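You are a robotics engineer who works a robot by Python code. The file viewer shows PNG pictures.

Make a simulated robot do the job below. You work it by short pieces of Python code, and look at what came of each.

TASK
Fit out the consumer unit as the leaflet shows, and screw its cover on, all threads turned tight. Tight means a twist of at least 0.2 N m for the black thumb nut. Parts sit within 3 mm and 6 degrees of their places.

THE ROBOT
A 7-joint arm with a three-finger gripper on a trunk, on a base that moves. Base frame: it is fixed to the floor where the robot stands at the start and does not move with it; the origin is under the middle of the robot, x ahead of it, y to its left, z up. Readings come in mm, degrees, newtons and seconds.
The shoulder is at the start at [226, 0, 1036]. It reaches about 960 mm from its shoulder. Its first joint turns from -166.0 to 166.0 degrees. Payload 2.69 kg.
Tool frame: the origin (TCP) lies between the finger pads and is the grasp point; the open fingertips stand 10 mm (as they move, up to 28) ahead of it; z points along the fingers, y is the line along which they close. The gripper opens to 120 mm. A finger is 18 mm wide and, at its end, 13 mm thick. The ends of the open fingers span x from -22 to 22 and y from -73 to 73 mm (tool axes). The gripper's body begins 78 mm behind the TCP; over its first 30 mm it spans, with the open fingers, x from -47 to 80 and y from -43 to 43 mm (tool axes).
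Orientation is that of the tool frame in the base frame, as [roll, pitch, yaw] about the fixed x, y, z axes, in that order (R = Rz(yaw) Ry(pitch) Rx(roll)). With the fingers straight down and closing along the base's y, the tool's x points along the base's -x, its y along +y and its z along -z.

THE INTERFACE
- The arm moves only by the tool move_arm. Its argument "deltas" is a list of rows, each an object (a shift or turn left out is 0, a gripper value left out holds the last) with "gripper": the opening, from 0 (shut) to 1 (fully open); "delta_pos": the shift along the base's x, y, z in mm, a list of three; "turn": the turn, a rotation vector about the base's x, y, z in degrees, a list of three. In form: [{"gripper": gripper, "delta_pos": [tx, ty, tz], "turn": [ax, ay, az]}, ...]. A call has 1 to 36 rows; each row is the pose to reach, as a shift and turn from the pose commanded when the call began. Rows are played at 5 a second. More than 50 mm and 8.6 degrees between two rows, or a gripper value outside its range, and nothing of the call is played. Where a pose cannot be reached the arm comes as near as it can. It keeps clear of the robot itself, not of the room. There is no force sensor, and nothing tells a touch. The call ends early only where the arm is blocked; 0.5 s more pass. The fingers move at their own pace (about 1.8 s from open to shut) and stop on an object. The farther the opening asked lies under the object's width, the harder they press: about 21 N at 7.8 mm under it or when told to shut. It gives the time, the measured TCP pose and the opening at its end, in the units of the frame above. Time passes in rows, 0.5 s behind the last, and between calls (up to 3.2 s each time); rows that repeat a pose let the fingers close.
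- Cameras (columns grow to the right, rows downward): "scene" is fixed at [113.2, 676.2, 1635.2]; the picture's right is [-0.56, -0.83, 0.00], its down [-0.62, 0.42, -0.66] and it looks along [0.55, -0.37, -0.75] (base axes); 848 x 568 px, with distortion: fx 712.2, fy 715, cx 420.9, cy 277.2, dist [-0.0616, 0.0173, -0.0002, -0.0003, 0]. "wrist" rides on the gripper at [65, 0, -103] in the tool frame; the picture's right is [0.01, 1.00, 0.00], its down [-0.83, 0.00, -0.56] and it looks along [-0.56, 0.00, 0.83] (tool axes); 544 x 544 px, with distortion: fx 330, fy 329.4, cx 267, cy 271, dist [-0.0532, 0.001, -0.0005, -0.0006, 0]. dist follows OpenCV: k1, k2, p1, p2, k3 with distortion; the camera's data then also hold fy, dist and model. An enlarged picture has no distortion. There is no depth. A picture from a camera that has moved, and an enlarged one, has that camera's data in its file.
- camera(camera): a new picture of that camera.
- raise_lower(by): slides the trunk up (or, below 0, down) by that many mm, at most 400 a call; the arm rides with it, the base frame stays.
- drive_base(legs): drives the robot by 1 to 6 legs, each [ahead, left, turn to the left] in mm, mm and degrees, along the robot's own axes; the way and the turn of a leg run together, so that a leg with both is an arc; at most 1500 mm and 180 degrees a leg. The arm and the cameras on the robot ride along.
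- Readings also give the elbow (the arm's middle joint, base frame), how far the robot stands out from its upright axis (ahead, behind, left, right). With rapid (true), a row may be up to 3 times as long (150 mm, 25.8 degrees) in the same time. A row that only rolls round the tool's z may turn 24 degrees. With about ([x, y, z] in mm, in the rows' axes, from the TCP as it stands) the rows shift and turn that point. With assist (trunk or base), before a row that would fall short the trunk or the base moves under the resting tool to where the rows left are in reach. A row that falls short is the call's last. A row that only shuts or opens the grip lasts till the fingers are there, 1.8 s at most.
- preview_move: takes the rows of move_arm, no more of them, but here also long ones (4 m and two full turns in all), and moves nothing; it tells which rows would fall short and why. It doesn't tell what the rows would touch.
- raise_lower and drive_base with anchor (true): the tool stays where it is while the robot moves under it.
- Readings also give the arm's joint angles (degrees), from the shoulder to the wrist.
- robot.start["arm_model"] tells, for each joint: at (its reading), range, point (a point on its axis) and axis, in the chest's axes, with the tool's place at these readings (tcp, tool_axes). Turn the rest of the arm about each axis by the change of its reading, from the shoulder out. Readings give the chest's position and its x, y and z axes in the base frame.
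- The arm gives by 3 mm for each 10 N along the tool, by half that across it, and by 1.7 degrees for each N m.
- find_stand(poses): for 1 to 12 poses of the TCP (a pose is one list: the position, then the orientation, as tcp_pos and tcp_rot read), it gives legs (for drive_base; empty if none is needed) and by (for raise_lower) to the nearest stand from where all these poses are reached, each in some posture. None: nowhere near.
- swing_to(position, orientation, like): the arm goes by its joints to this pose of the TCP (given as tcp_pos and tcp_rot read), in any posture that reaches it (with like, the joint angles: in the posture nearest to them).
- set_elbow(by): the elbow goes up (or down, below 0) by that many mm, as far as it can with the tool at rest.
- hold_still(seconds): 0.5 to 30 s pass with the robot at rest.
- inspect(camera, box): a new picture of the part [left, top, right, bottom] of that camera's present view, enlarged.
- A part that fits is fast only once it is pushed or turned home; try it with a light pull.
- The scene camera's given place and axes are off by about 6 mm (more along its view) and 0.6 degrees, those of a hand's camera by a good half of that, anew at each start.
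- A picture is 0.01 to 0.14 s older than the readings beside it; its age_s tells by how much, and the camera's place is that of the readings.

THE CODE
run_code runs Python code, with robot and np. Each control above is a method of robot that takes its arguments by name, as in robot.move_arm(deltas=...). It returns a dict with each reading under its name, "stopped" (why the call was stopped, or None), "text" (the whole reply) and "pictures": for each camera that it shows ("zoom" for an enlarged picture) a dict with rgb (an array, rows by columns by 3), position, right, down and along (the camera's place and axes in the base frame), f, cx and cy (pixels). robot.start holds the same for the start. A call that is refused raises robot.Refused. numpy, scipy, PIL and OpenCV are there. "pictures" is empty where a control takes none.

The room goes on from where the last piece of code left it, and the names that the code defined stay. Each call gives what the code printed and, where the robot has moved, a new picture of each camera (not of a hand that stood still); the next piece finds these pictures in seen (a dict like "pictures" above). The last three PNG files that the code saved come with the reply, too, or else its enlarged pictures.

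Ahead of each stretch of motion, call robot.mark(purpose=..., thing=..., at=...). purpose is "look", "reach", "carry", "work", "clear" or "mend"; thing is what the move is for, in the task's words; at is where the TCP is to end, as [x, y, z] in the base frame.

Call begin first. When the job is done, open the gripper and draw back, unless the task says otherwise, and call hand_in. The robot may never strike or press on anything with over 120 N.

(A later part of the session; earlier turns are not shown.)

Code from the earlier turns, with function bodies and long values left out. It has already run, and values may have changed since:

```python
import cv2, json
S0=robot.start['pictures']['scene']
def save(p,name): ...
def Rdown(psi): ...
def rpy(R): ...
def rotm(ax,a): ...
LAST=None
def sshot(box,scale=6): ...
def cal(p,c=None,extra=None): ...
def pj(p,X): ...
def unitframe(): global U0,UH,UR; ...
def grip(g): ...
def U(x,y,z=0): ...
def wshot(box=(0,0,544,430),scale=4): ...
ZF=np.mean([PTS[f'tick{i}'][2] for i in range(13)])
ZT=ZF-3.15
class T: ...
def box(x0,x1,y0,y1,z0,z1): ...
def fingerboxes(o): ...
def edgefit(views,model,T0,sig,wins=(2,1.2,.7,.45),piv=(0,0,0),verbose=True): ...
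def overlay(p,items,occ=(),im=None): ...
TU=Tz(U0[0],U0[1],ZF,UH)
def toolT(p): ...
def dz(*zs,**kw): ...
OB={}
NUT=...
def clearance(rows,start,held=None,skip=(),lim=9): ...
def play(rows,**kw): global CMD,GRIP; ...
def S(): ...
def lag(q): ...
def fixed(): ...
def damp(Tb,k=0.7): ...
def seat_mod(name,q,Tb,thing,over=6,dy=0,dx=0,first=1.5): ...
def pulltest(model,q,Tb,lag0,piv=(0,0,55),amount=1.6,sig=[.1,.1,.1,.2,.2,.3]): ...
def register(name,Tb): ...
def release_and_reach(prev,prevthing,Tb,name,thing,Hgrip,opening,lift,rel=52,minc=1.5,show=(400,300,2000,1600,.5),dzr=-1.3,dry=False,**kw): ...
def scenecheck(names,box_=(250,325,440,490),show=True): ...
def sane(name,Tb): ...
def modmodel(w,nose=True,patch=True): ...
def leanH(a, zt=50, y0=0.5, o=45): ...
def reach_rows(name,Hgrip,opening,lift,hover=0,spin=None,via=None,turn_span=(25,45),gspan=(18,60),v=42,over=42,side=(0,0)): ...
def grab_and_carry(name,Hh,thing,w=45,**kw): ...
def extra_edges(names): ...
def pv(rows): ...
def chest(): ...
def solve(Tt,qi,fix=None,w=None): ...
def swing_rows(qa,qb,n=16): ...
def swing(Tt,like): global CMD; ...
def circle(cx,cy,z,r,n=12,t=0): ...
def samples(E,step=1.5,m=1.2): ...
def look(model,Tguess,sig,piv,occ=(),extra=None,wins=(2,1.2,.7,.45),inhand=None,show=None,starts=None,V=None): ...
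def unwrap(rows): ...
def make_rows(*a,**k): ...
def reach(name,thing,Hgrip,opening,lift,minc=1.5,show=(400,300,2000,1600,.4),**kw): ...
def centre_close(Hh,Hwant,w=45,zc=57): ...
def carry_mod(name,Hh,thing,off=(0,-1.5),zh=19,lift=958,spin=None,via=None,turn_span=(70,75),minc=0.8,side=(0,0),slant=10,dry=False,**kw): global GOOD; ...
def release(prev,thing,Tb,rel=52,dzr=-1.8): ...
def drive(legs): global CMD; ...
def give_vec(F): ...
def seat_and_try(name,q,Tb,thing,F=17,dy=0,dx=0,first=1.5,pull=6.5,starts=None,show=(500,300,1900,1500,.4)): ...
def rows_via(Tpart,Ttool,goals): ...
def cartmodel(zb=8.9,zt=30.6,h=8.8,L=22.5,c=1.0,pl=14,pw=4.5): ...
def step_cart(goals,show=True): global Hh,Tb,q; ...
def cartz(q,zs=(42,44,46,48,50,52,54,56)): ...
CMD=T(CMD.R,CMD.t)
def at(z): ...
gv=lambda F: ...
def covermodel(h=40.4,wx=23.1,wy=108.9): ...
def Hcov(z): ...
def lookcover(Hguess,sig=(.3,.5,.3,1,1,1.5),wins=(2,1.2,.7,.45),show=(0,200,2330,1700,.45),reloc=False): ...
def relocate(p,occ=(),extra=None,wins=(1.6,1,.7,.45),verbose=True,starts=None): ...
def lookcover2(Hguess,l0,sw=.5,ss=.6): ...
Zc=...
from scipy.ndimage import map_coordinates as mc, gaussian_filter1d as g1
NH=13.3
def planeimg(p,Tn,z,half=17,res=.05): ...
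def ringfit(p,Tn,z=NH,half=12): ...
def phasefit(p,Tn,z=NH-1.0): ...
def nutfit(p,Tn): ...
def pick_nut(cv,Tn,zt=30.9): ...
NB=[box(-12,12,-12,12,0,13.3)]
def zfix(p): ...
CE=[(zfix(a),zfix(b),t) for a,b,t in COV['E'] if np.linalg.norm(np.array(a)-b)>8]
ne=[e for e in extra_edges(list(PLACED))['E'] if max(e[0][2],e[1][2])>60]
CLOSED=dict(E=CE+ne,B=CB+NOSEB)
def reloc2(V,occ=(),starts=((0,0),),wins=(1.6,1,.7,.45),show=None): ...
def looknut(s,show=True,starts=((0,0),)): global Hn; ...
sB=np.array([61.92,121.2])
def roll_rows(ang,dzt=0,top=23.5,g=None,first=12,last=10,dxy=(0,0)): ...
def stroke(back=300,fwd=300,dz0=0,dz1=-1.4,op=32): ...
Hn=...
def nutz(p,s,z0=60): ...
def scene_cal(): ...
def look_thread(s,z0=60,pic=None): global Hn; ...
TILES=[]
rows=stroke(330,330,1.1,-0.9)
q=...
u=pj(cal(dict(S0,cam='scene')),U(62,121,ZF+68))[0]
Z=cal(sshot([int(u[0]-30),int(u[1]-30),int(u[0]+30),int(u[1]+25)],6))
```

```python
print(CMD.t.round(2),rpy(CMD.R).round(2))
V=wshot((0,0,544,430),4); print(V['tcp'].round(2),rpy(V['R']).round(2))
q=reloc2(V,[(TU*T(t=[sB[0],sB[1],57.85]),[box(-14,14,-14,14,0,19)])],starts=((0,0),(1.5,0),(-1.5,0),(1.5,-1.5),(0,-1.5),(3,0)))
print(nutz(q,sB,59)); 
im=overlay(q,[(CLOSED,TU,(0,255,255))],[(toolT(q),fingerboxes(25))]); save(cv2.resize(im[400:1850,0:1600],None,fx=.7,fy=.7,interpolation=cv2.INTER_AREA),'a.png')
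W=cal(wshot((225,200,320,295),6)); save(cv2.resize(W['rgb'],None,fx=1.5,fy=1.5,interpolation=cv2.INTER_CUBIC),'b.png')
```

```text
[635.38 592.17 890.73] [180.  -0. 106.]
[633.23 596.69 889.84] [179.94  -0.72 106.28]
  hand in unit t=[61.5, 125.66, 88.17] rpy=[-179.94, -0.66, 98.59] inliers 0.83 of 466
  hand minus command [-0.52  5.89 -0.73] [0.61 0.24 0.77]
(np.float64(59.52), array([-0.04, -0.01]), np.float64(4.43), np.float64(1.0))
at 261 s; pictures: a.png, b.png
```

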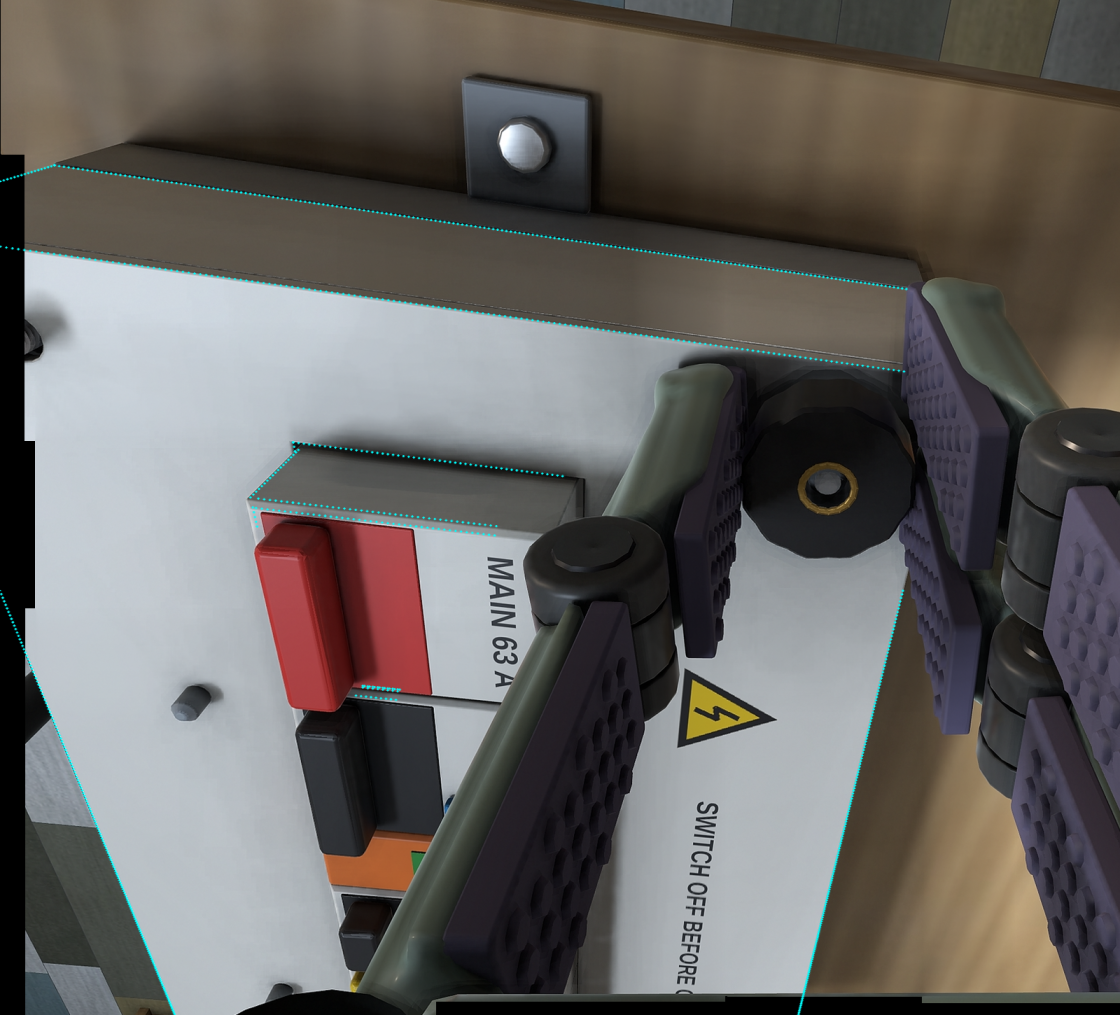

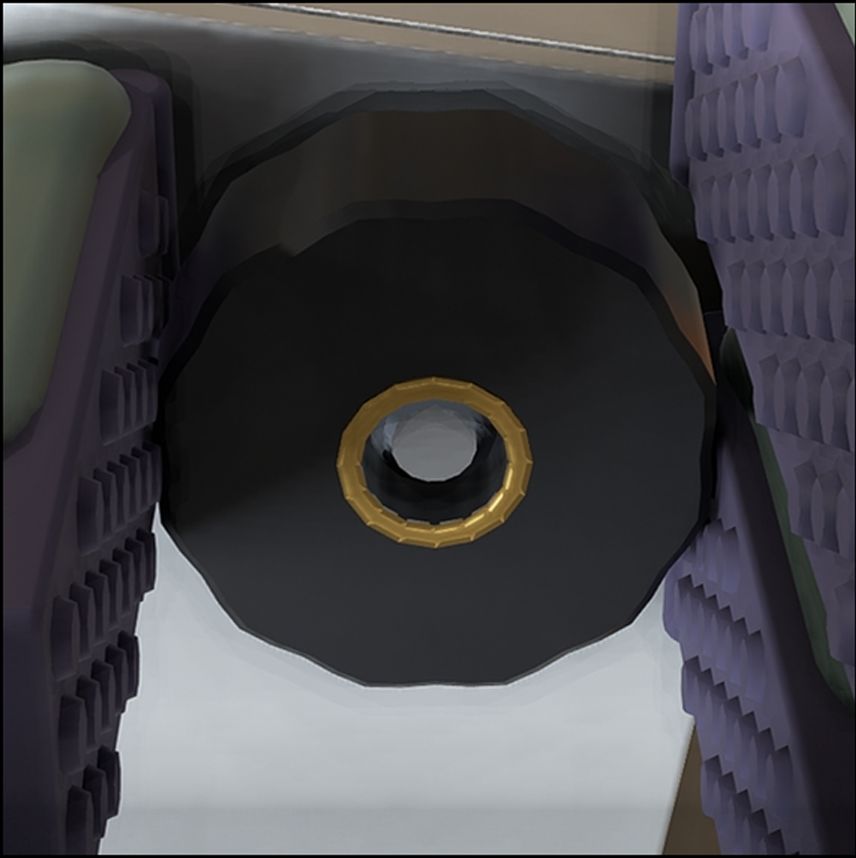

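```python
ZN=59.5
OB['nBL']=(TU*T(t=[62,121,57.85]),[box(-13,13,-13,13,0,15)])
robot.mark(purpose='clear',thing='black thumb nut',at=(CMD.t+[0,0,50]).tolist())
r=play([dict(delta_pos=[-1,3.6,0]),dict(delta_pos=[-1,3.6,0],gripper=36/120)])
def to_nut(name,psi,spin,lift=938):
    n=NUT[name]; Tg=T(Rdown(psi),[n[0],n[1],ZT+66])
    rows=make_rows([np.r_[CMD.t[:2],lift],[n[0],n[1],lift-8],Tg.t],Tg.R,44,start=S(),grip_span=(30,60),turn_span=(24,20),spin=spin,rad=28,v1=3)
    c=clearance(rows,S(),skip=('unit',),lim=12); return rows,c
def see_nut(name):
    V=wshot((170,120,380,330),5); cv=cal(V)
    Tn=nutfit(cv,T(t=[NUT[name][0],NUT[name][1],ZT])); print(Tn, '\nin hand',toolT(cv).inv()*Tn); lag(cv)
    save(planeimg(cv,Tn,NH-1,17,.08)[0],'a.png'); return cv,Tn
rows,c=to_nut('n2',216,110)
if pv(rows) and all(v[0]>3 or (k in('nBL','cover') and v[1]<2) for k,v in c.items()):
    robot.mark(purpose='reach',thing='black thumb nut',at=[NUT['n2'][0],NUT['n2'][1],ZT+31])
    r=play(rows); cv,Tn=see_nut('n2')
    u=pj(cal(dict(S0,cam='scene')),U(62,121,ZF+68))[0]; Z=cal(sshot([int(u[0]-30),int(u[1]-30),int(u[0]+30),int(u[1]+25)],6)); save(cv2.resize(Z['rgb'],None,fx=2,fy=2,interpolation=cv2.INTER_CUBIC),'b.png'); print(nutz(Z,sB))
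```

```text
t 261.5 tcp [634.9, 595.5, 891.6] [-179.9, 0.0, 106.0] open 36.5 q [0, 109, -94, 86, 110, -87, 165] 
18 rows, near: {'main': (9.4, 0), 'cover': (7.4, 0), 'nBL': (2.8, 0)}
18 every row is in reach
t 265.5 tcp [828.1, 345.0, 866.1] [-179.8, 0.4, -144.1] open 42.7 q [30, 98, -86, 82, 97, -95, 24] 
  nut: ring shift [ 0.87 -0.61] r 4.5 ok 1.0 vertex phase -10.3 amp 0.2 outline [13.83 -0.87 -0.25]
t=[829.14, 344.74, 798.68] rpy=[0.0, 0.0, -10.33] 
in hand t=[0.05, -0.85, 67.1] rpy=[179.93, -0.38, -133.77]
  hand minus command [-0.05  0.11  1.1 ] [-0.   -0.39 -0.09]
(np.float64(60.4), array([-0.01, -0.02]), np.float64(4.48), np.float64(1.0))
at 266 s; pictures: scene, wrist, a.png, b.png
```

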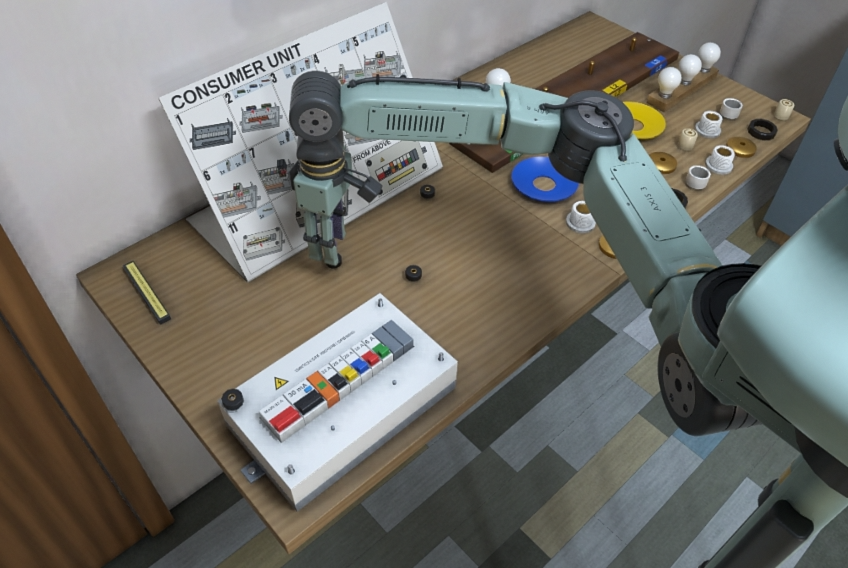

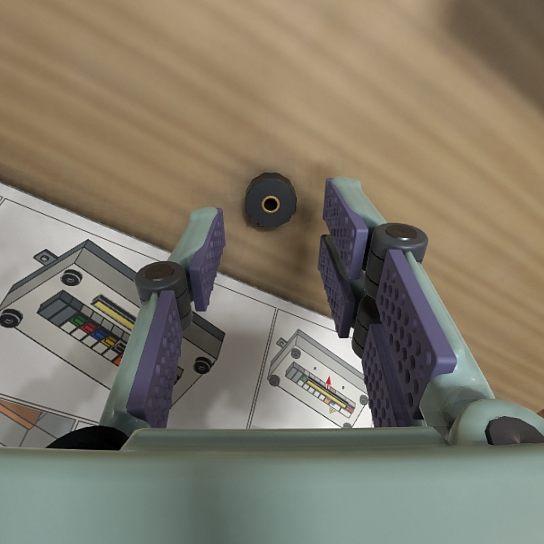

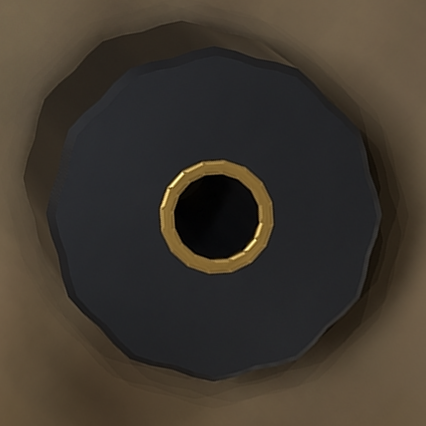

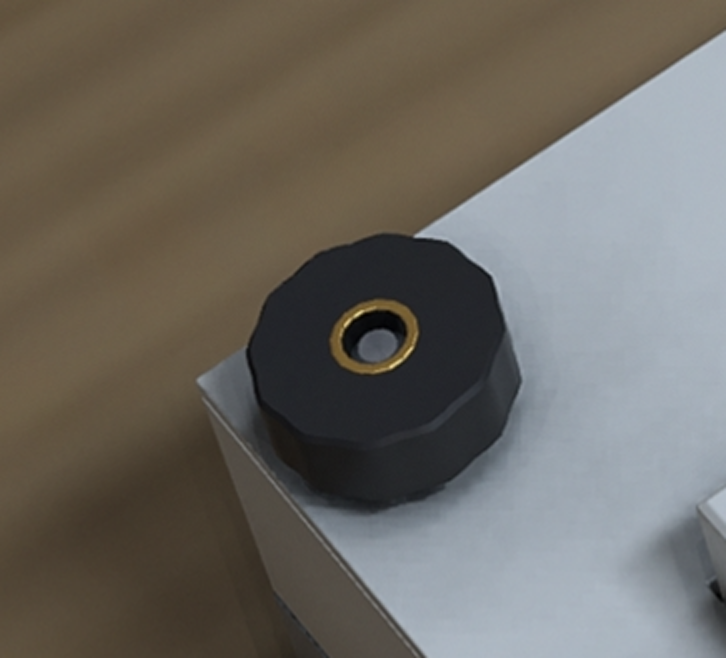

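```python
W=wshot((0,235,110,345),6); save(cv2.rotate(cv2.resize(W['rgb'],None,fx=1.5,fy=1.5,interpolation=cv2.INTER_CUBIC),cv2.ROTATE_180),'a.png')
W=wshot((170,320,380,430),5); save(cv2.rotate(W['rgb'],cv2.ROTATE_180),'b.png')
```

```text
at 266 s; pictures: a.png, b.png
```

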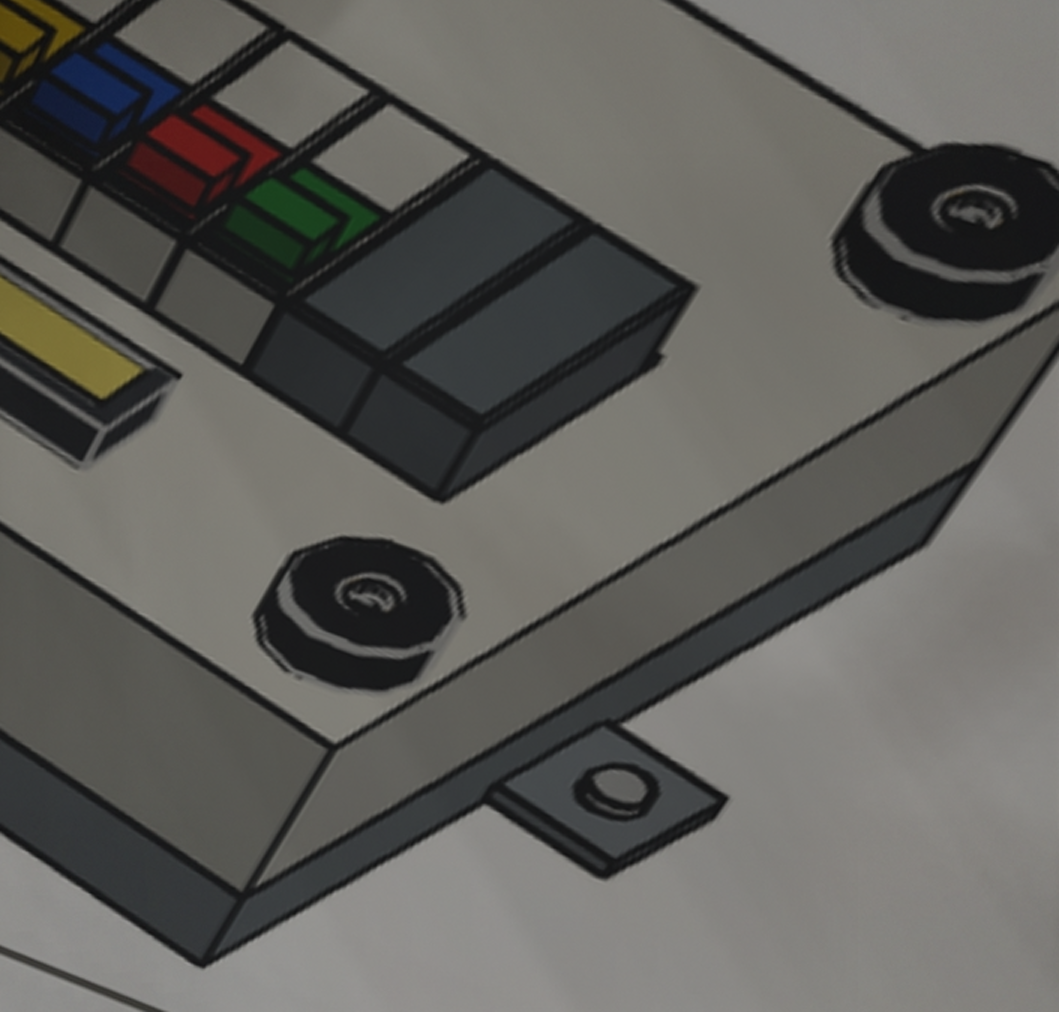

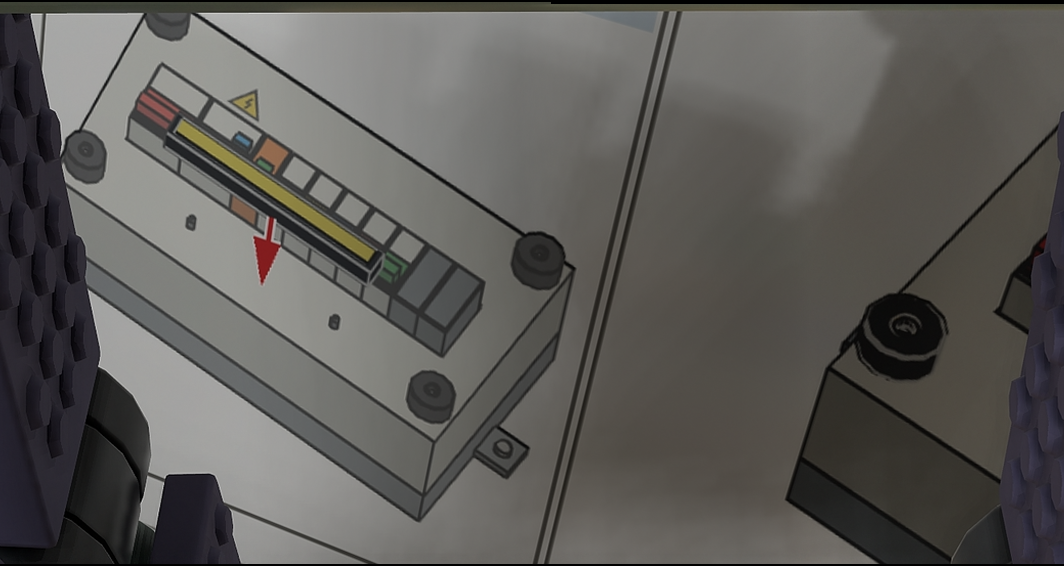

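```python
def grab_nut(name,cv,Tn):
    global Hn
    rows=pick_nut(cv,Tn); c=clearance(rows,S(),skip=('unit',name),lim=12)
    assert all(v[0]>3 for v in c.values())
    r=play(rows); r=grip(0); assert 23.5<r['opening']<26.5
    V=wshot((170,170,380,380),5); cv=cal(V)
    Hn=T(np.diag([1,-1,-1.])@rotm([0,0,1],np.radians(15)),[0,0,31.0]); Tn2=nutfit(cv,toolT(cv)*Hn); print('in hand',toolT(cv).inv()*Tn2); lag(cv)
    Hn=T(Hn.R,(toolT(cv).inv()*Tn2).t); OB.pop(name,None)
def to_stud(s,psi,lagw=(.6,1.5,.7),lift=934):
    st=U(s[0],s[1],ZF+71); Tg=T(Rdown(psi),st+[0,0,3.5+31]-np.array(lagw))
    psi0=np.degrees(np.arctan2(CMD.R[1,0],CMD.R[0,0]))
    rows=make_rows([np.r_[CMD.t[:2],lift],np.r_[Tg.t[:2],lift],Tg.t],Tg.R,None,start=S(),spin=(psi-psi0+90)%360-90,turn_span=(15,14),rad=26,v1=2)
    c=clearance(rows,S(),(Hn,NB),skip=('unit',),lim=15); return rows,c
grab_nut('n2',cv,Tn)
sFR=np.array([-62.05,-120.8])
rows,c=to_stud(sFR,325)
if pv(rows) and all(v[0]>5 for v in c.values()):
    robot.mark(purpose='carry',thing='black thumb nut',at=U(*sFR,ZF+95).tolist())
    r=play(rows); LG=np.array([.6,1.5,.7]); q,Tu=looknut(sFR)
```

```text
dpsi -1.2 d [  0.74  -0.47 -35.2 ]
4 rows, near: {}
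t 266.7 tcp [829.6, 344.9, 830.1] [-179.8, 0.3, -145.3] open 35.4 q [30, 94, -88, 83, 94, -93, 25] 
t 267.5 tcp [829.6, 344.9, 829.8] [-179.8, 0.3, -145.3] open 25.2 q [30, 94, -88, 83, 94, -93, 25] 
  nut: ring shift [0.22 0.23] r 4.48 ok 1.0 vertex phase 0.9 amp 0.19 outline [13.08 -0.15  0.17]
in hand t=[0.16, -0.28, 31.0] rpy=[180.0, 0.0, -15.9]
  hand minus command [0.22 0.62 0.53] [ 0.01 -0.34 -0.1 ]
18 rows, near: {}
18 every row is in reach
t 271.4 tcp [546.8, 335.1, 907.4] [-180.0, 0.3, -34.9] open 25.2 q [44, 100, -70, 134, 111, -96, -45] 
  hand in unit t=[-63.04, -121.0, 105.72] rpy=[-179.88, 0.36, -43.02] inliers 0.63 of 1115
  hand minus command [-0.36  1.16  0.92] [0.31 0.22 0.16]
  nut: ring shift [ 0.03 -0.04] r 4.46 ok 1.0 vertex phase 0.2 amp 0.22 outline [13.07  0.05  0.05]
nut: off stud [-0.77  0.04] bottom z 74.72 rpy [  0.21   0.31 -27.79]  in hand t=[0.19, -0.25, 31.0] rpy=[180.0, 0.0, -15.23]
at 271 s; pictures: scene, wrist, a.png, b.png
```

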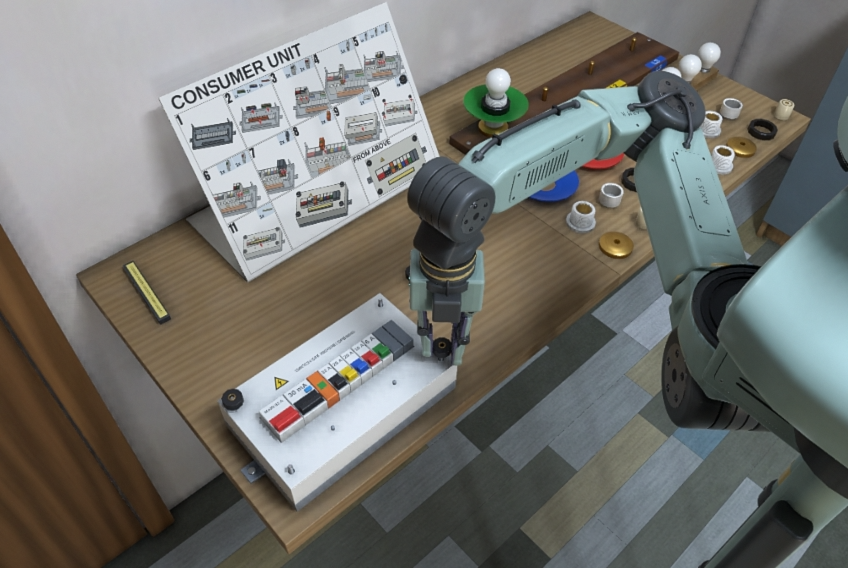

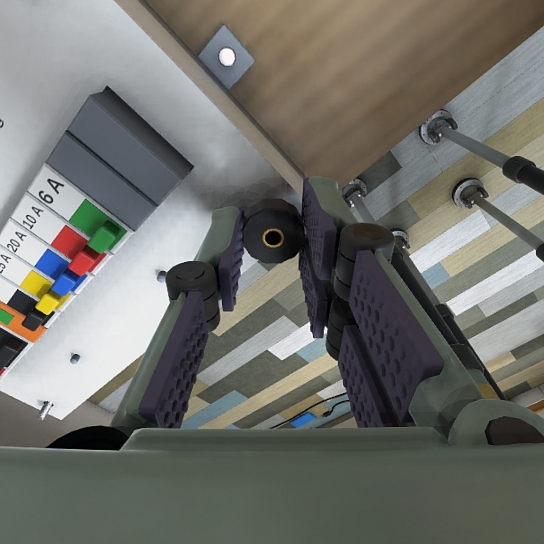

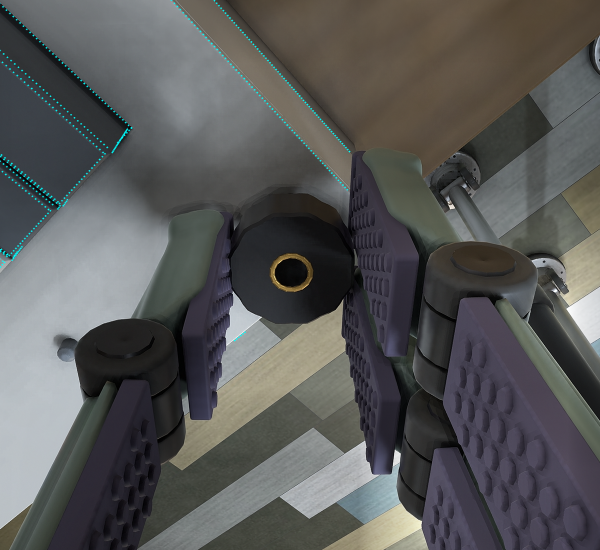

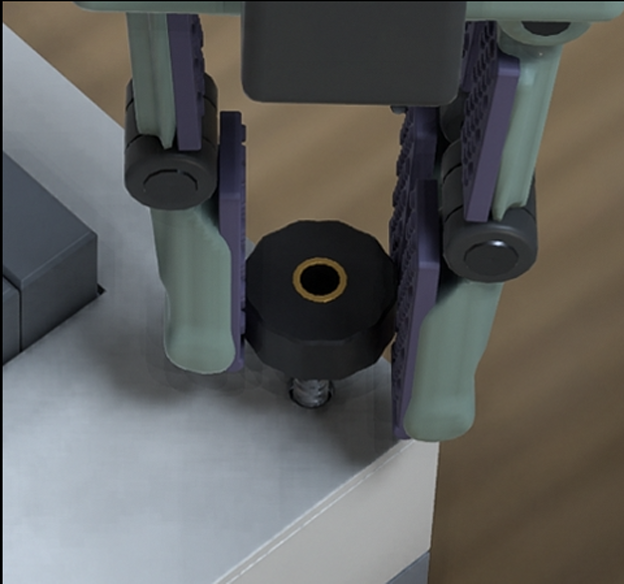

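```python
def onto(s,Tu):
    off=Tu.t[:2]-s; d=UR@np.array([-off[0]*.9,-off[1]*.9,0]); h=Tu.t[2]
    r=play([dict(delta_pos=[d[0],d[1],z]) for z in (-1.0,72-h,69.8-h,67.5-h)]); q,Tu=looknut(s,False)
    if Tu.t[2]<69:
        h=Tu.t[2]; r=dz(-2.5,(61.8-h-2.5)/2,61.8-h); q,Tu=looknut(s)
    return q,Tu
q,Tu=onto(sFR,Tu)
```

```text
t 272.6 tcp [546.9, 334.8, 899.9] [-179.9, 0.3, -34.9] open 25.2 q [44, 100, -72, 134, 110, -96, -45] 
  hand in unit t=[-62.35, -121.13, 97.18] rpy=[-179.88, 0.35, -43.09] inliers 0.64 of 1027
  hand minus command [-0.34  1.07 -0.39] [0.3  0.22 0.08]
  nut: ring shift [-0.   -0.01] r 4.46 ok 1.0 vertex phase 0.4 amp 0.22 outline [13.08  0.04  0.05]
nut: off stud [-0.09 -0.06] bottom z 66.18 rpy [  0.21   0.31 -27.71]  in hand t=[0.16, -0.27, 31.0] rpy=[180.0, 0.0, -15.38]
t 273.4 tcp [546.8, 335.5, 896.7] [-179.7, 0.3, -34.8] open 25.2 q [44, 99, -72, 135, 109, -96, -45] 
  hand in unit t=[-62.47, -120.9, 94.07] rpy=[-179.83, 0.33, -43.1] inliers 0.62 of 999
  hand minus command [-0.5   1.27  0.87] [0.33 0.18 0.08]
  nut: ring shift [-0.01 -0.01] r 4.46 ok 1.0 vertex phase 0.3 amp 0.22 outline [13.08  0.04  0.05]
nut: off stud [-0.19  0.18] bottom z 63.07 rpy [  0.25   0.28 -27.8 ]  in hand t=[0.16, -0.27, 31.0] rpy=[180.0, 0.0, -15.3]
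at 273 s; pictures: scene, wrist, a.png, b.png
```

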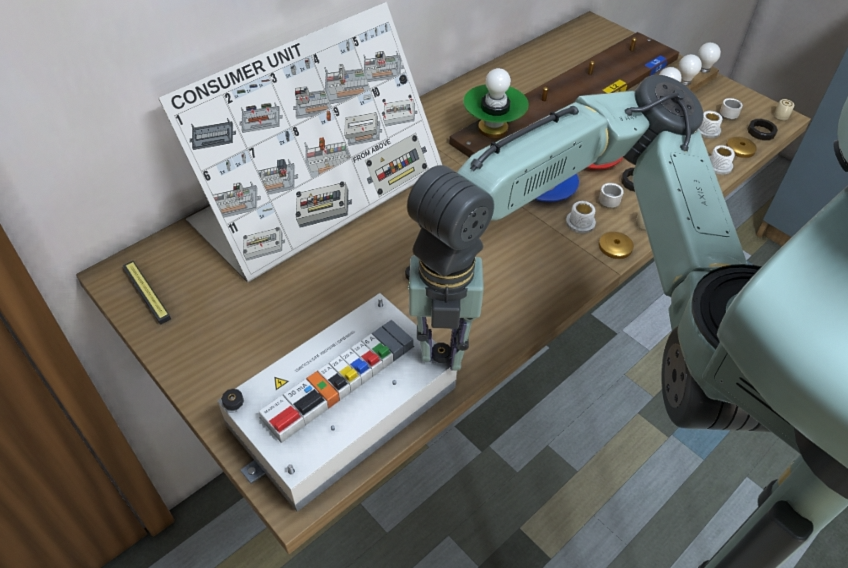

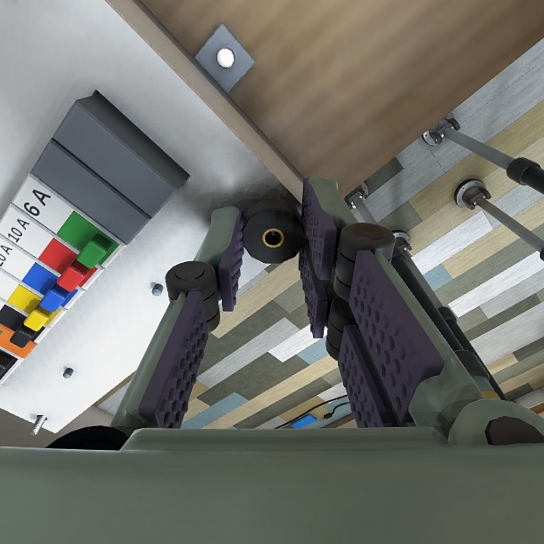

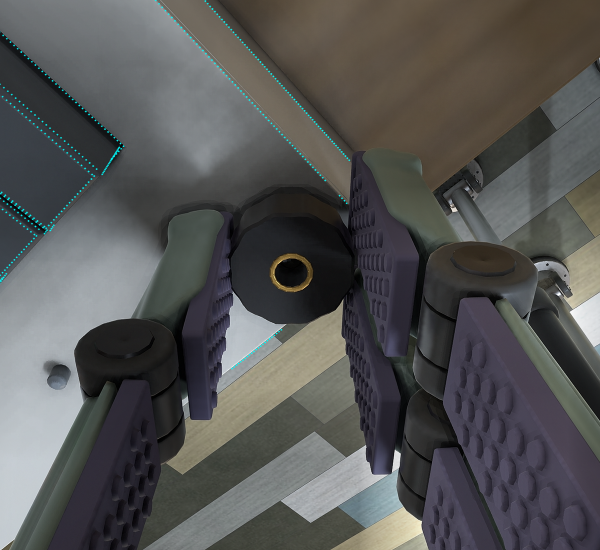

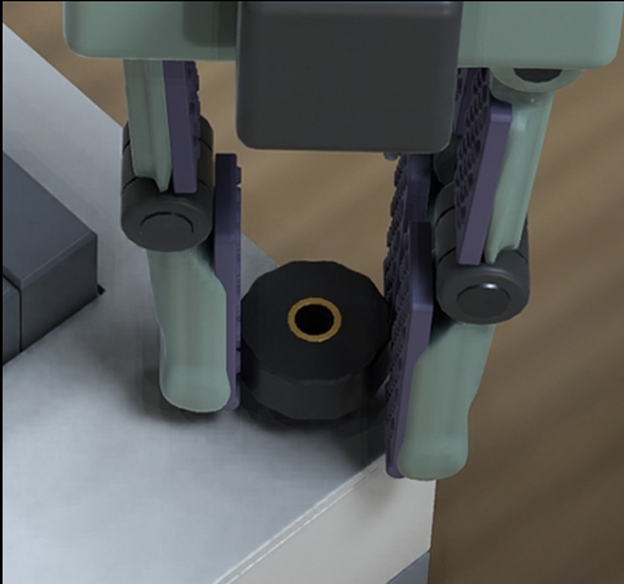

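```python
def look_thread(s,z0=60,l=(.3,1.3,.3)):
    V=wshot((0,0,544,430),4); d=(V['tcp']-CMD.t-np.array(l))@UR
    q=reloc2(V,[(TU*T(t=[s[0],s[1],57.85]),[box(-14,14,-14,14,0,19)])],starts=((0,0),(d[0],d[1]),(1.3,0),(-1.3,0),(0,1.3),(0,-1.3)))
    zb,side,r,ok=nutz(q,s,z0); Tn=TU*T(t=[s[0]+side[0],s[1]+side[1],zb]); ph,amp,x=phasefit(q,Tn)
    psi=np.degrees(np.arctan2(*(UR.T@q['R'])[[1,0],0])); rel=((ph+15+90-psi+15)%30)-15
    print('  nut bottom z',zb,'side',side,'ring',r,ok,'| vertex phase in unit',round(ph,1),'amp',round(amp,2),'| flats vs fingers',round(rel,1),'open',LAST['opening'],'in hand',toolT(q).inv()(Tn.t).round(2),LAST["joints allow a turn about the tool's z of"])
    TILES.append(planeimg(q,TU*T(t=[s[0],s[1],0]),71,16,.08)[0]); save(np.hstack(TILES[-3:]),'a.png')
    return q,zb,ph,rel
robot.mark(purpose='work',thing='black thumb nut',at=U(*sFR,ZF+89).tolist())
rows=roll_rows(-210,-1.5); clearance(rows,S(),None,skip=('unit','cover'),lim=12); TILES=[]
if pv(rows):
    r=play(rows); q,zb,ph,rel=look_thread(sFR,63)
```

```text
10 rows, near: {'blank1': (8.2, 7), 'blank2': (11.5, 9)}
10 every row is in reach
t 275.8 tcp [547.5, 335.1, 894.7] [179.9, 0.2, 114.6] open 25.2 q [47, 111, -77, 135, 114, -84, 161] 
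  hand in unit t=[-61.29, -121.32, 92.44] rpy=[-179.97, 0.19, 106.95] inliers 0.66 of 727
  hand minus command [0.73 1.03 0.74] [-0.18 -0.06  0.13]
  nut bottom z 62.59 side [0.35 0.12] ring 4.41 1.0 | vertex phase in unit 2.8 amp 0.21 | flats vs fingers 0.9 open 25.2 in hand [ 0.83 -0.2  29.84] [10.0, -340.0]
at 276 s; pictures: scene, wrist, a.png
```

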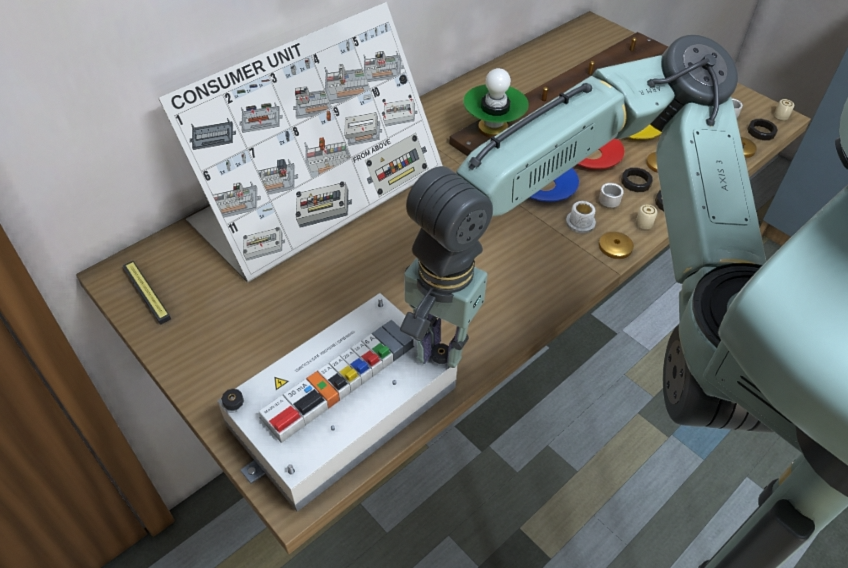

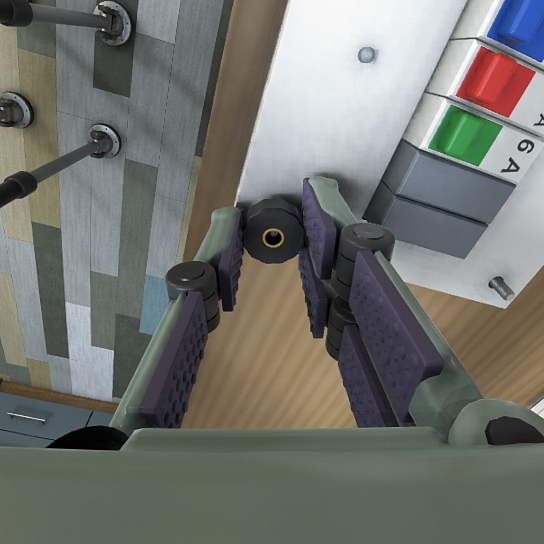

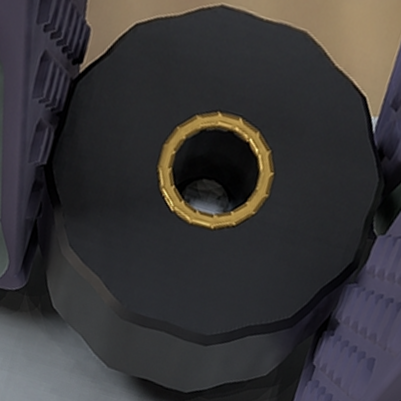

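```python
for i in range(3):
    rows=stroke(330,330,0,-0.95)
    if i==0: clearance(rows,S(),None,skip=('unit','cover'),lim=12)
    if not pv(rows): break
    r=play(rows); q,zb,ph,rel=look_thread(sFR,zb-.9)
    if r['stopped'] or zb<60.45: break
```

```text
34 rows, near: {'blank2': (10.3, 0), 'blank1': (5.5, 16)}
34 every row is in reach
t 284.1 tcp [548.8, 335.1, 893.1] [-179.9, 0.2, 114.9] open 24.8 q [47, 111, -77, 135, 114, -84, 161] 
  hand in unit t=[-61.49, -121.01, 90.54] rpy=[-179.86, 0.13, 106.74] inliers 0.66 of 718
  hand minus command [ 0.49  1.31 -0.2 ] [-0.18  0.07 -0.09]
  nut bottom z 62.05 side [0.37 0.12] ring 4.4 1.0 | vertex phase in unit 2.4 amp 0.21 | flats vs fingers 0.6 open 24.8 in hand [ 4.300e-01 -2.000e-02  2.849e+01] [10.0, -340.0]
34 every row is in reach
t 292.3 tcp [547.5, 336.5, 892.4] [-179.8, 0.2, 115.2] open 24.8 q [46, 110, -76, 135, 113, -86, 161] 
  hand in unit t=[-63.32, -119.38, 89.88] rpy=[-179.91, 0.21, 107.42] inliers 0.43 of 708
  hand minus command [-1.56  2.66  0.08] [-0.23 -0.01  0.6 ]
  nut bottom z 58.62 side [-0.69 -0.25] ring 4.52 1.0 | vertex phase in unit 3.0 amp 0.21 | flats vs fingers 0.5 open 24.8 in hand [-1.65  0.1  31.26] [10.0, -340.0]
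at 292 s; pictures: scene, wrist, a.png
```

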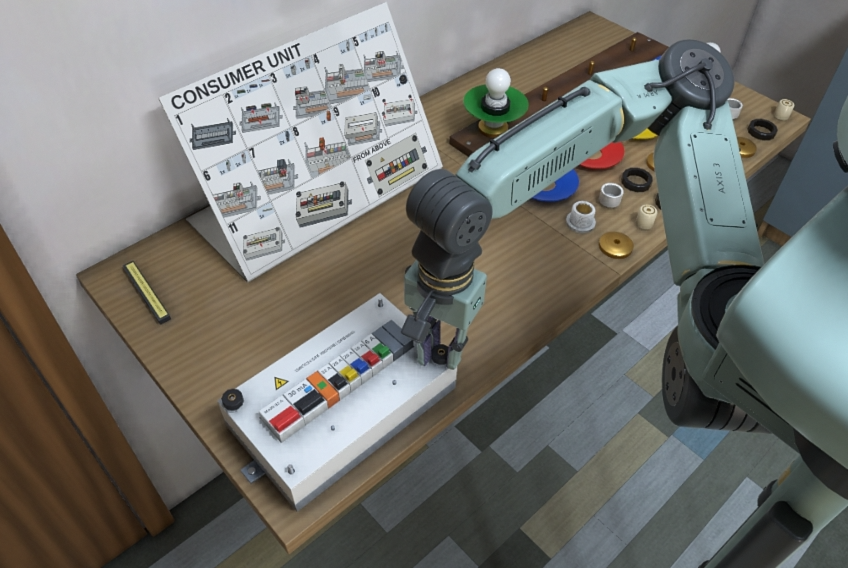

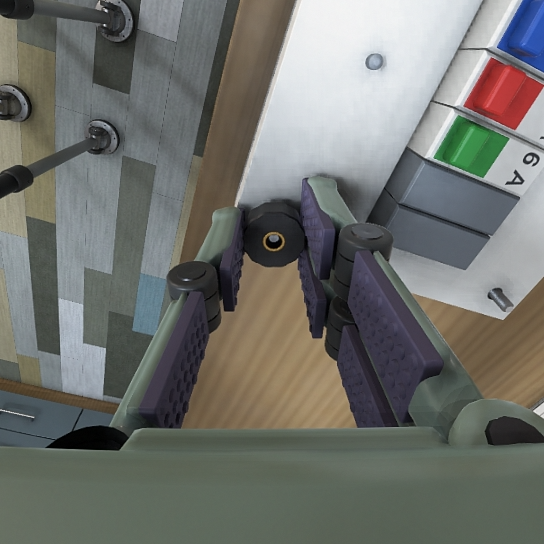

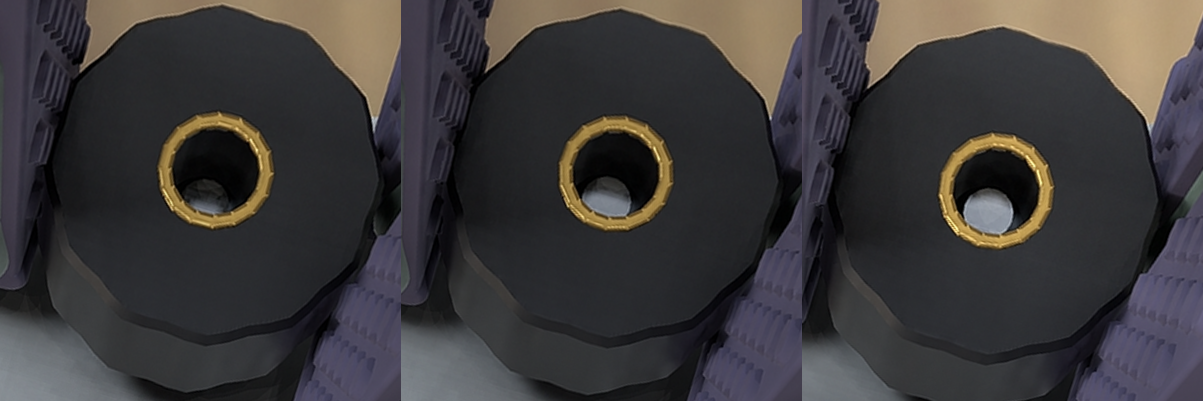

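```python
def depth(p,s,z0=61):
    Tn=TU*T(t=[s[0],s[1],z0]); c,r,ok=ringfit(p,Tn); ring=Tn([c[0],c[1],NH]); cam=np.array(p['position'])
    Ts_=TU*T(t=[s[0],s[1],0]); rl=Ts_.inv()(ring); cl=Ts_.inv()(cam); rp=(cl+(rl-cl)*(71-cl[2])/(rl[2]-cl[2]))[:2]
    im,a=planeimg(p,Ts_,71,12,.05); f=cv2.GaussianBlur(np.log(im.astype(float).mean(2)+10),(0,0),1.5)
    h=(cl[:2]-rp)/(cl[2]-71); u=h/np.linalg.norm(h); w=np.array([-u[1],u[0]]); th=np.radians(np.arange(0,360,5)); e=np.c_[np.cos(th),np.sin(th)]
    best=(-9,0,0)
    for al in np.arange(0,3.6,.04):
        for sd in np.arange(-.4,.41,.08):
            c_=rp+u*al+w*sd; Pi=c_+e*1.86; Po=c_+e*2.16; m=np.linalg.norm(Po-rp,axis=1)<3.3
            if m.sum()<15: continue
            g=lambda P:mc(f,[(P[m,1]-a[0])/.05,(P[m,0]-a[0])/.05],order=1)
            sc=np.clip(g(Pi)-g(Po),-.3,.35).sum()/(m.sum()+12)
            if sc>best[0]: best=(sc,al,sd)
    dep=best[1]/np.linalg.norm(h); dep=dep/(1+dep/(cl[2]-71)); print('  stud tip %.2f mm under the ring (side %.2f, score %.2f)'%(dep,best[2],best[0])); return dep
_reloc2=reloc2
def look_thread(s,z0=60,l=(.4,1.3,.0)):
    V=wshot((0,0,544,430),4); V=dict(V); d=CMD.t+np.array(l)-V['tcp']
    if np.linalg.norm(d)<2.6: V['tcp']=V['tcp']+d; V['position']=np.array(V['position'])+d
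    q=reloc2(V,[(TU*T(t=[s[0],s[1],57.85]),[box(-14,14,-14,14,0,19)])],starts=((0,0),(1.3,0),(-1.3,0),(0,1.3),(0,-1.3)))
    zb,side,r,ok=nutz(q,s,z0); Tn=TU*T(t=[s[0]+side[0],s[1]+side[1],zb]); ph,amp,x=phasefit(q,Tn)
    psi=np.degrees(np.arctan2(*(UR.T@q['R'])[[1,0],0])); rel=((ph+15+90-psi+15)%30)-15
    print('  nut bottom z',zb,'side',side,'ring',r,ok,'| vertex phase in unit',round(ph,1),'amp',round(amp,2),'| flats vs fingers',round(rel,1),'open',LAST['opening'],'in hand',toolT(q).inv()(Tn.t).round(2),LAST["joints allow a turn about the tool's z of"])
    dep=depth(q,s,zb)
    TILES.append(planeimg(q,TU*T(t=[s[0],s[1],0]),71,16,.08)[0]); save(np.hstack(TILES[-3:]),'a.png')
    return q,zb,dep,rel
TILES.pop(); q,zb,dep,rel=look_thread(sFR,61)
print('BL nut from scene:'); depth(Z if False else cal(sshot([202,370,262,425],6)),sB,60.4)
if dep>3.0:
    rows=stroke(330,330,0.3,-0.95)
    if pv(rows): r=play(rows); q,zb,dep,rel=look_thread(sFR,zb-.9)
```

```text
hand in unit t=[-63.04, -119.5, 89.58] rpy=[-179.93, 0.26, 107.69] inliers 0.41 of 704
  hand minus command [-1.26  2.58 -0.21] [-0.26 -0.05  0.86]
  nut bottom z 58.73 side [-0.47 -0.17] ring 4.51 1.0 | vertex phase in unit 3.2 amp 0.21 | flats vs fingers 0.6 open 24.8 in hand [-1.42  0.08 30.86] [10.0, -340.0]
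  stud tip 2.96 mm under the ring (side -0.08, score 0.28)
BL nut from scene:
  stud tip 1.66 mm under the ring (side 0.00, score 0.29)
at 292 s; pictures: a.png
```

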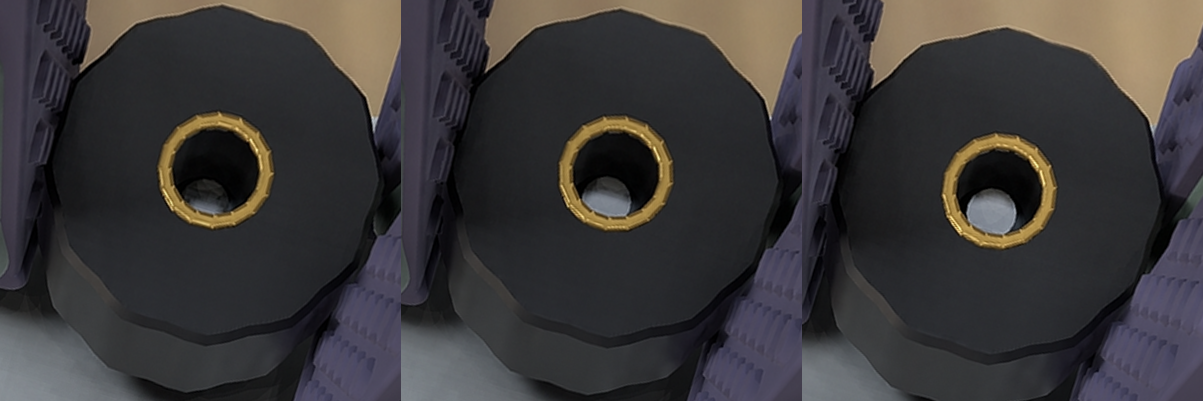

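```python
im=overlay(q,[(CLOSED,TU,(0,255,255))],[(toolT(q),fingerboxes(25))]); save(cv2.resize(im[0:1400,900:2333],None,fx=.9,fy=.9,interpolation=cv2.INTER_AREA),'a.png')
Zd=sshot([340,280,470,400],6); save(Zd['rgb'],'b.png')
```

```text
at 292 s; pictures: a.png, b.png
```

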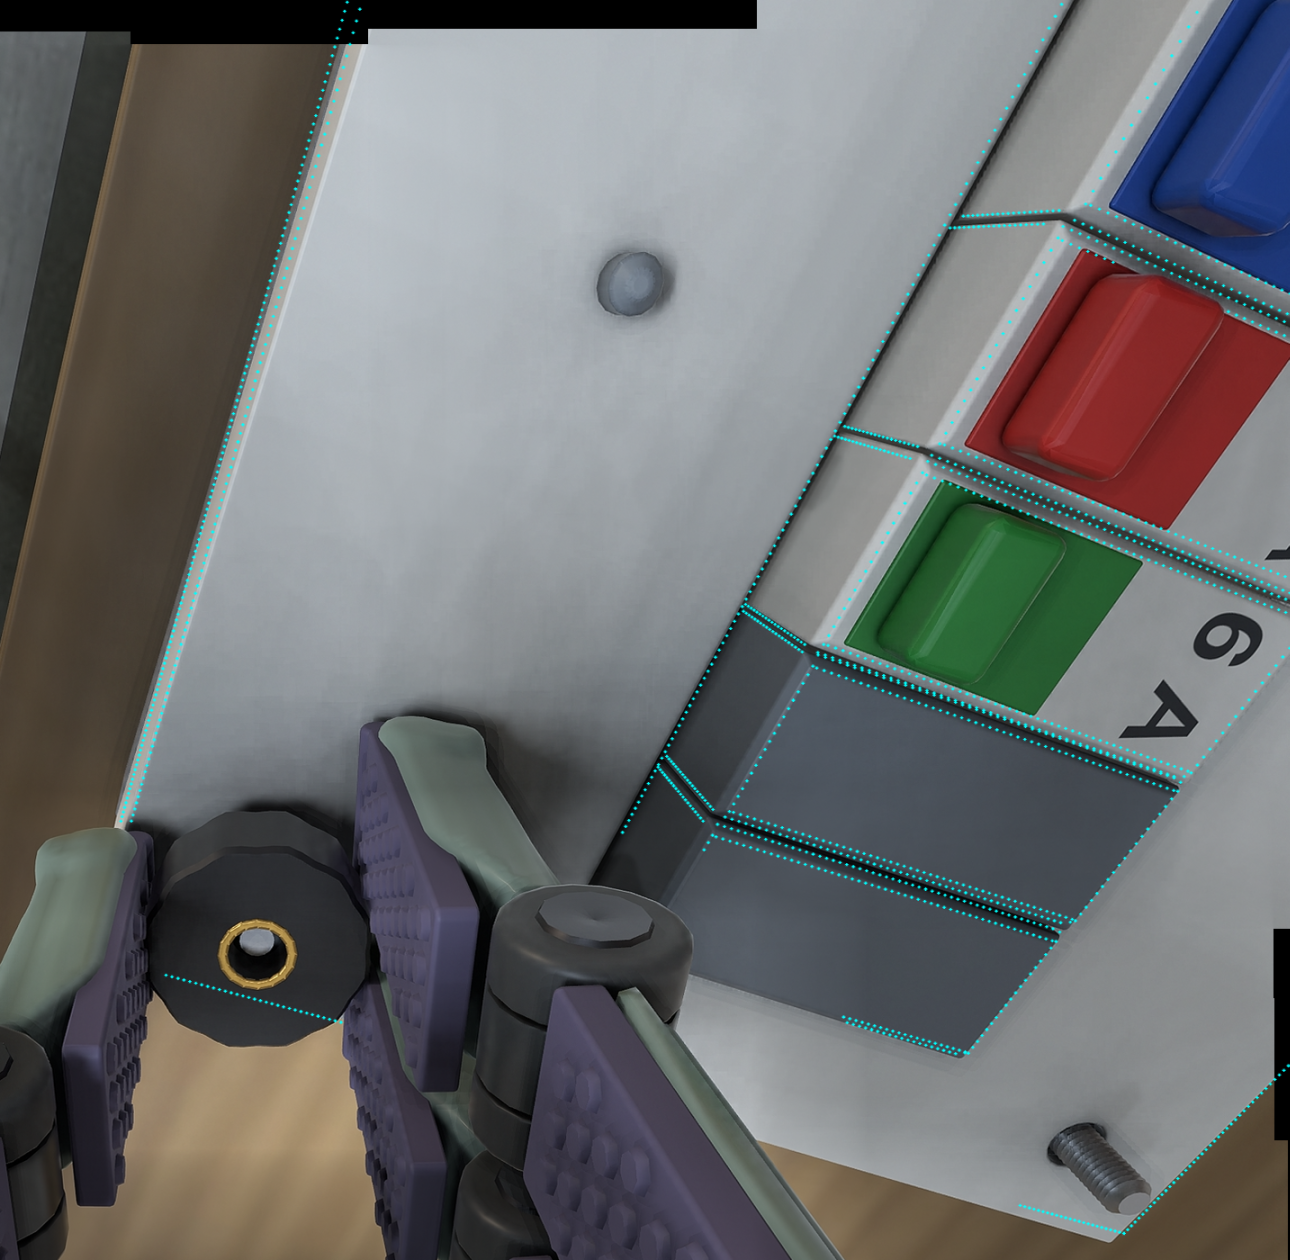

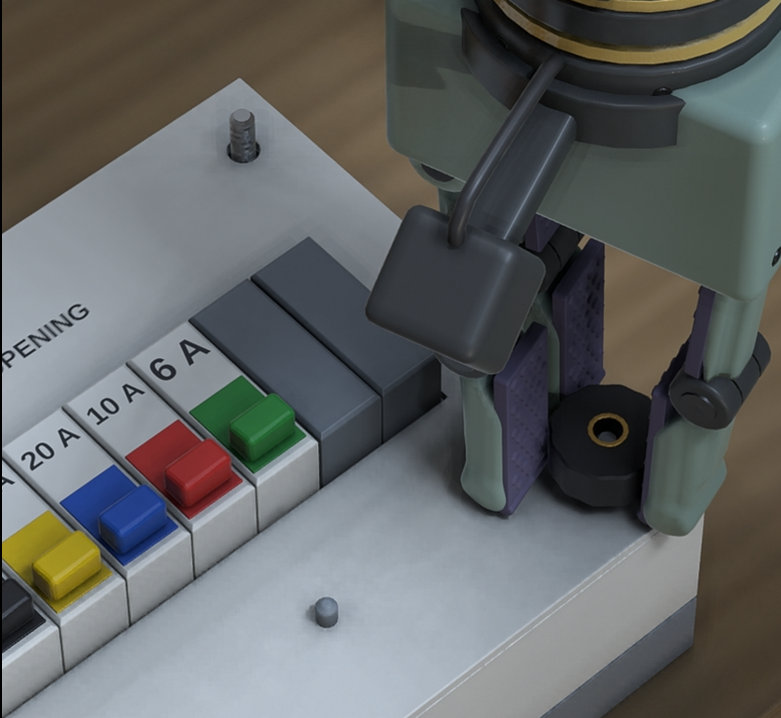

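```python
V=wshot((0,0,544,430),4); q0=cal(V); o=[(toolT(q0),fingerboxes(25)),(TU*T(t=[sFR[0],sFR[1],57.85]),[box(-14,14,-14,14,0,19)])]; piv=TU.inv()(q0['tcp'])
print('read',TU.inv()*toolT(q0))
for nm,E_ in (('modules',ne),('cover',CE)):
    best=None
    for dx in (-1.2,0,1.2):
      for dy in (-1.2,0,1.2):
        Tf=edgefit([(q0,o)],dict(E=E_,B=CLOSED['B']),TU*T(t=[dx,dy,0]),[.1,.1,.3,1.2,1.2,.8],(1,.7,.45),piv=piv,verbose=False)
        rr=np.concatenate(edgefit.last[1]); sc=(np.abs(rr)<.2).sum()/edgefit.last[0][0][6]
        if best is None or sc>best[0]: best=(sc,Tf)
    print(nm,round(best[0],2),'hand in unit',best[1].inv()*toolT(q0))
zd=cal(Zd); zc=cal(Zc)
a=planeimg(zd,TU*T(t=[40,-105,0]),57.85,50,.15)[0]; b=planeimg(zc,TU*T(t=[40,-105,0]),57.85,50,.15)[0]
save(np.hstack([a,np.dstack([a[...,1],b[...,1],b[...,1]])]),'a.png')
```

```text
read t=[-62.52, -121.79, 90.04] rpy=[-179.84, 0.12, 107.03]
modules 0.39 hand in unit t=[-62.37, -120.26, 88.83] rpy=[-179.81, 0.11, 107.23]
cover 0.41 hand in unit t=[-63.39, -121.7, 90.31] rpy=[-179.88, 0.17, 107.51]
at 292 s; pictures: a.png
```

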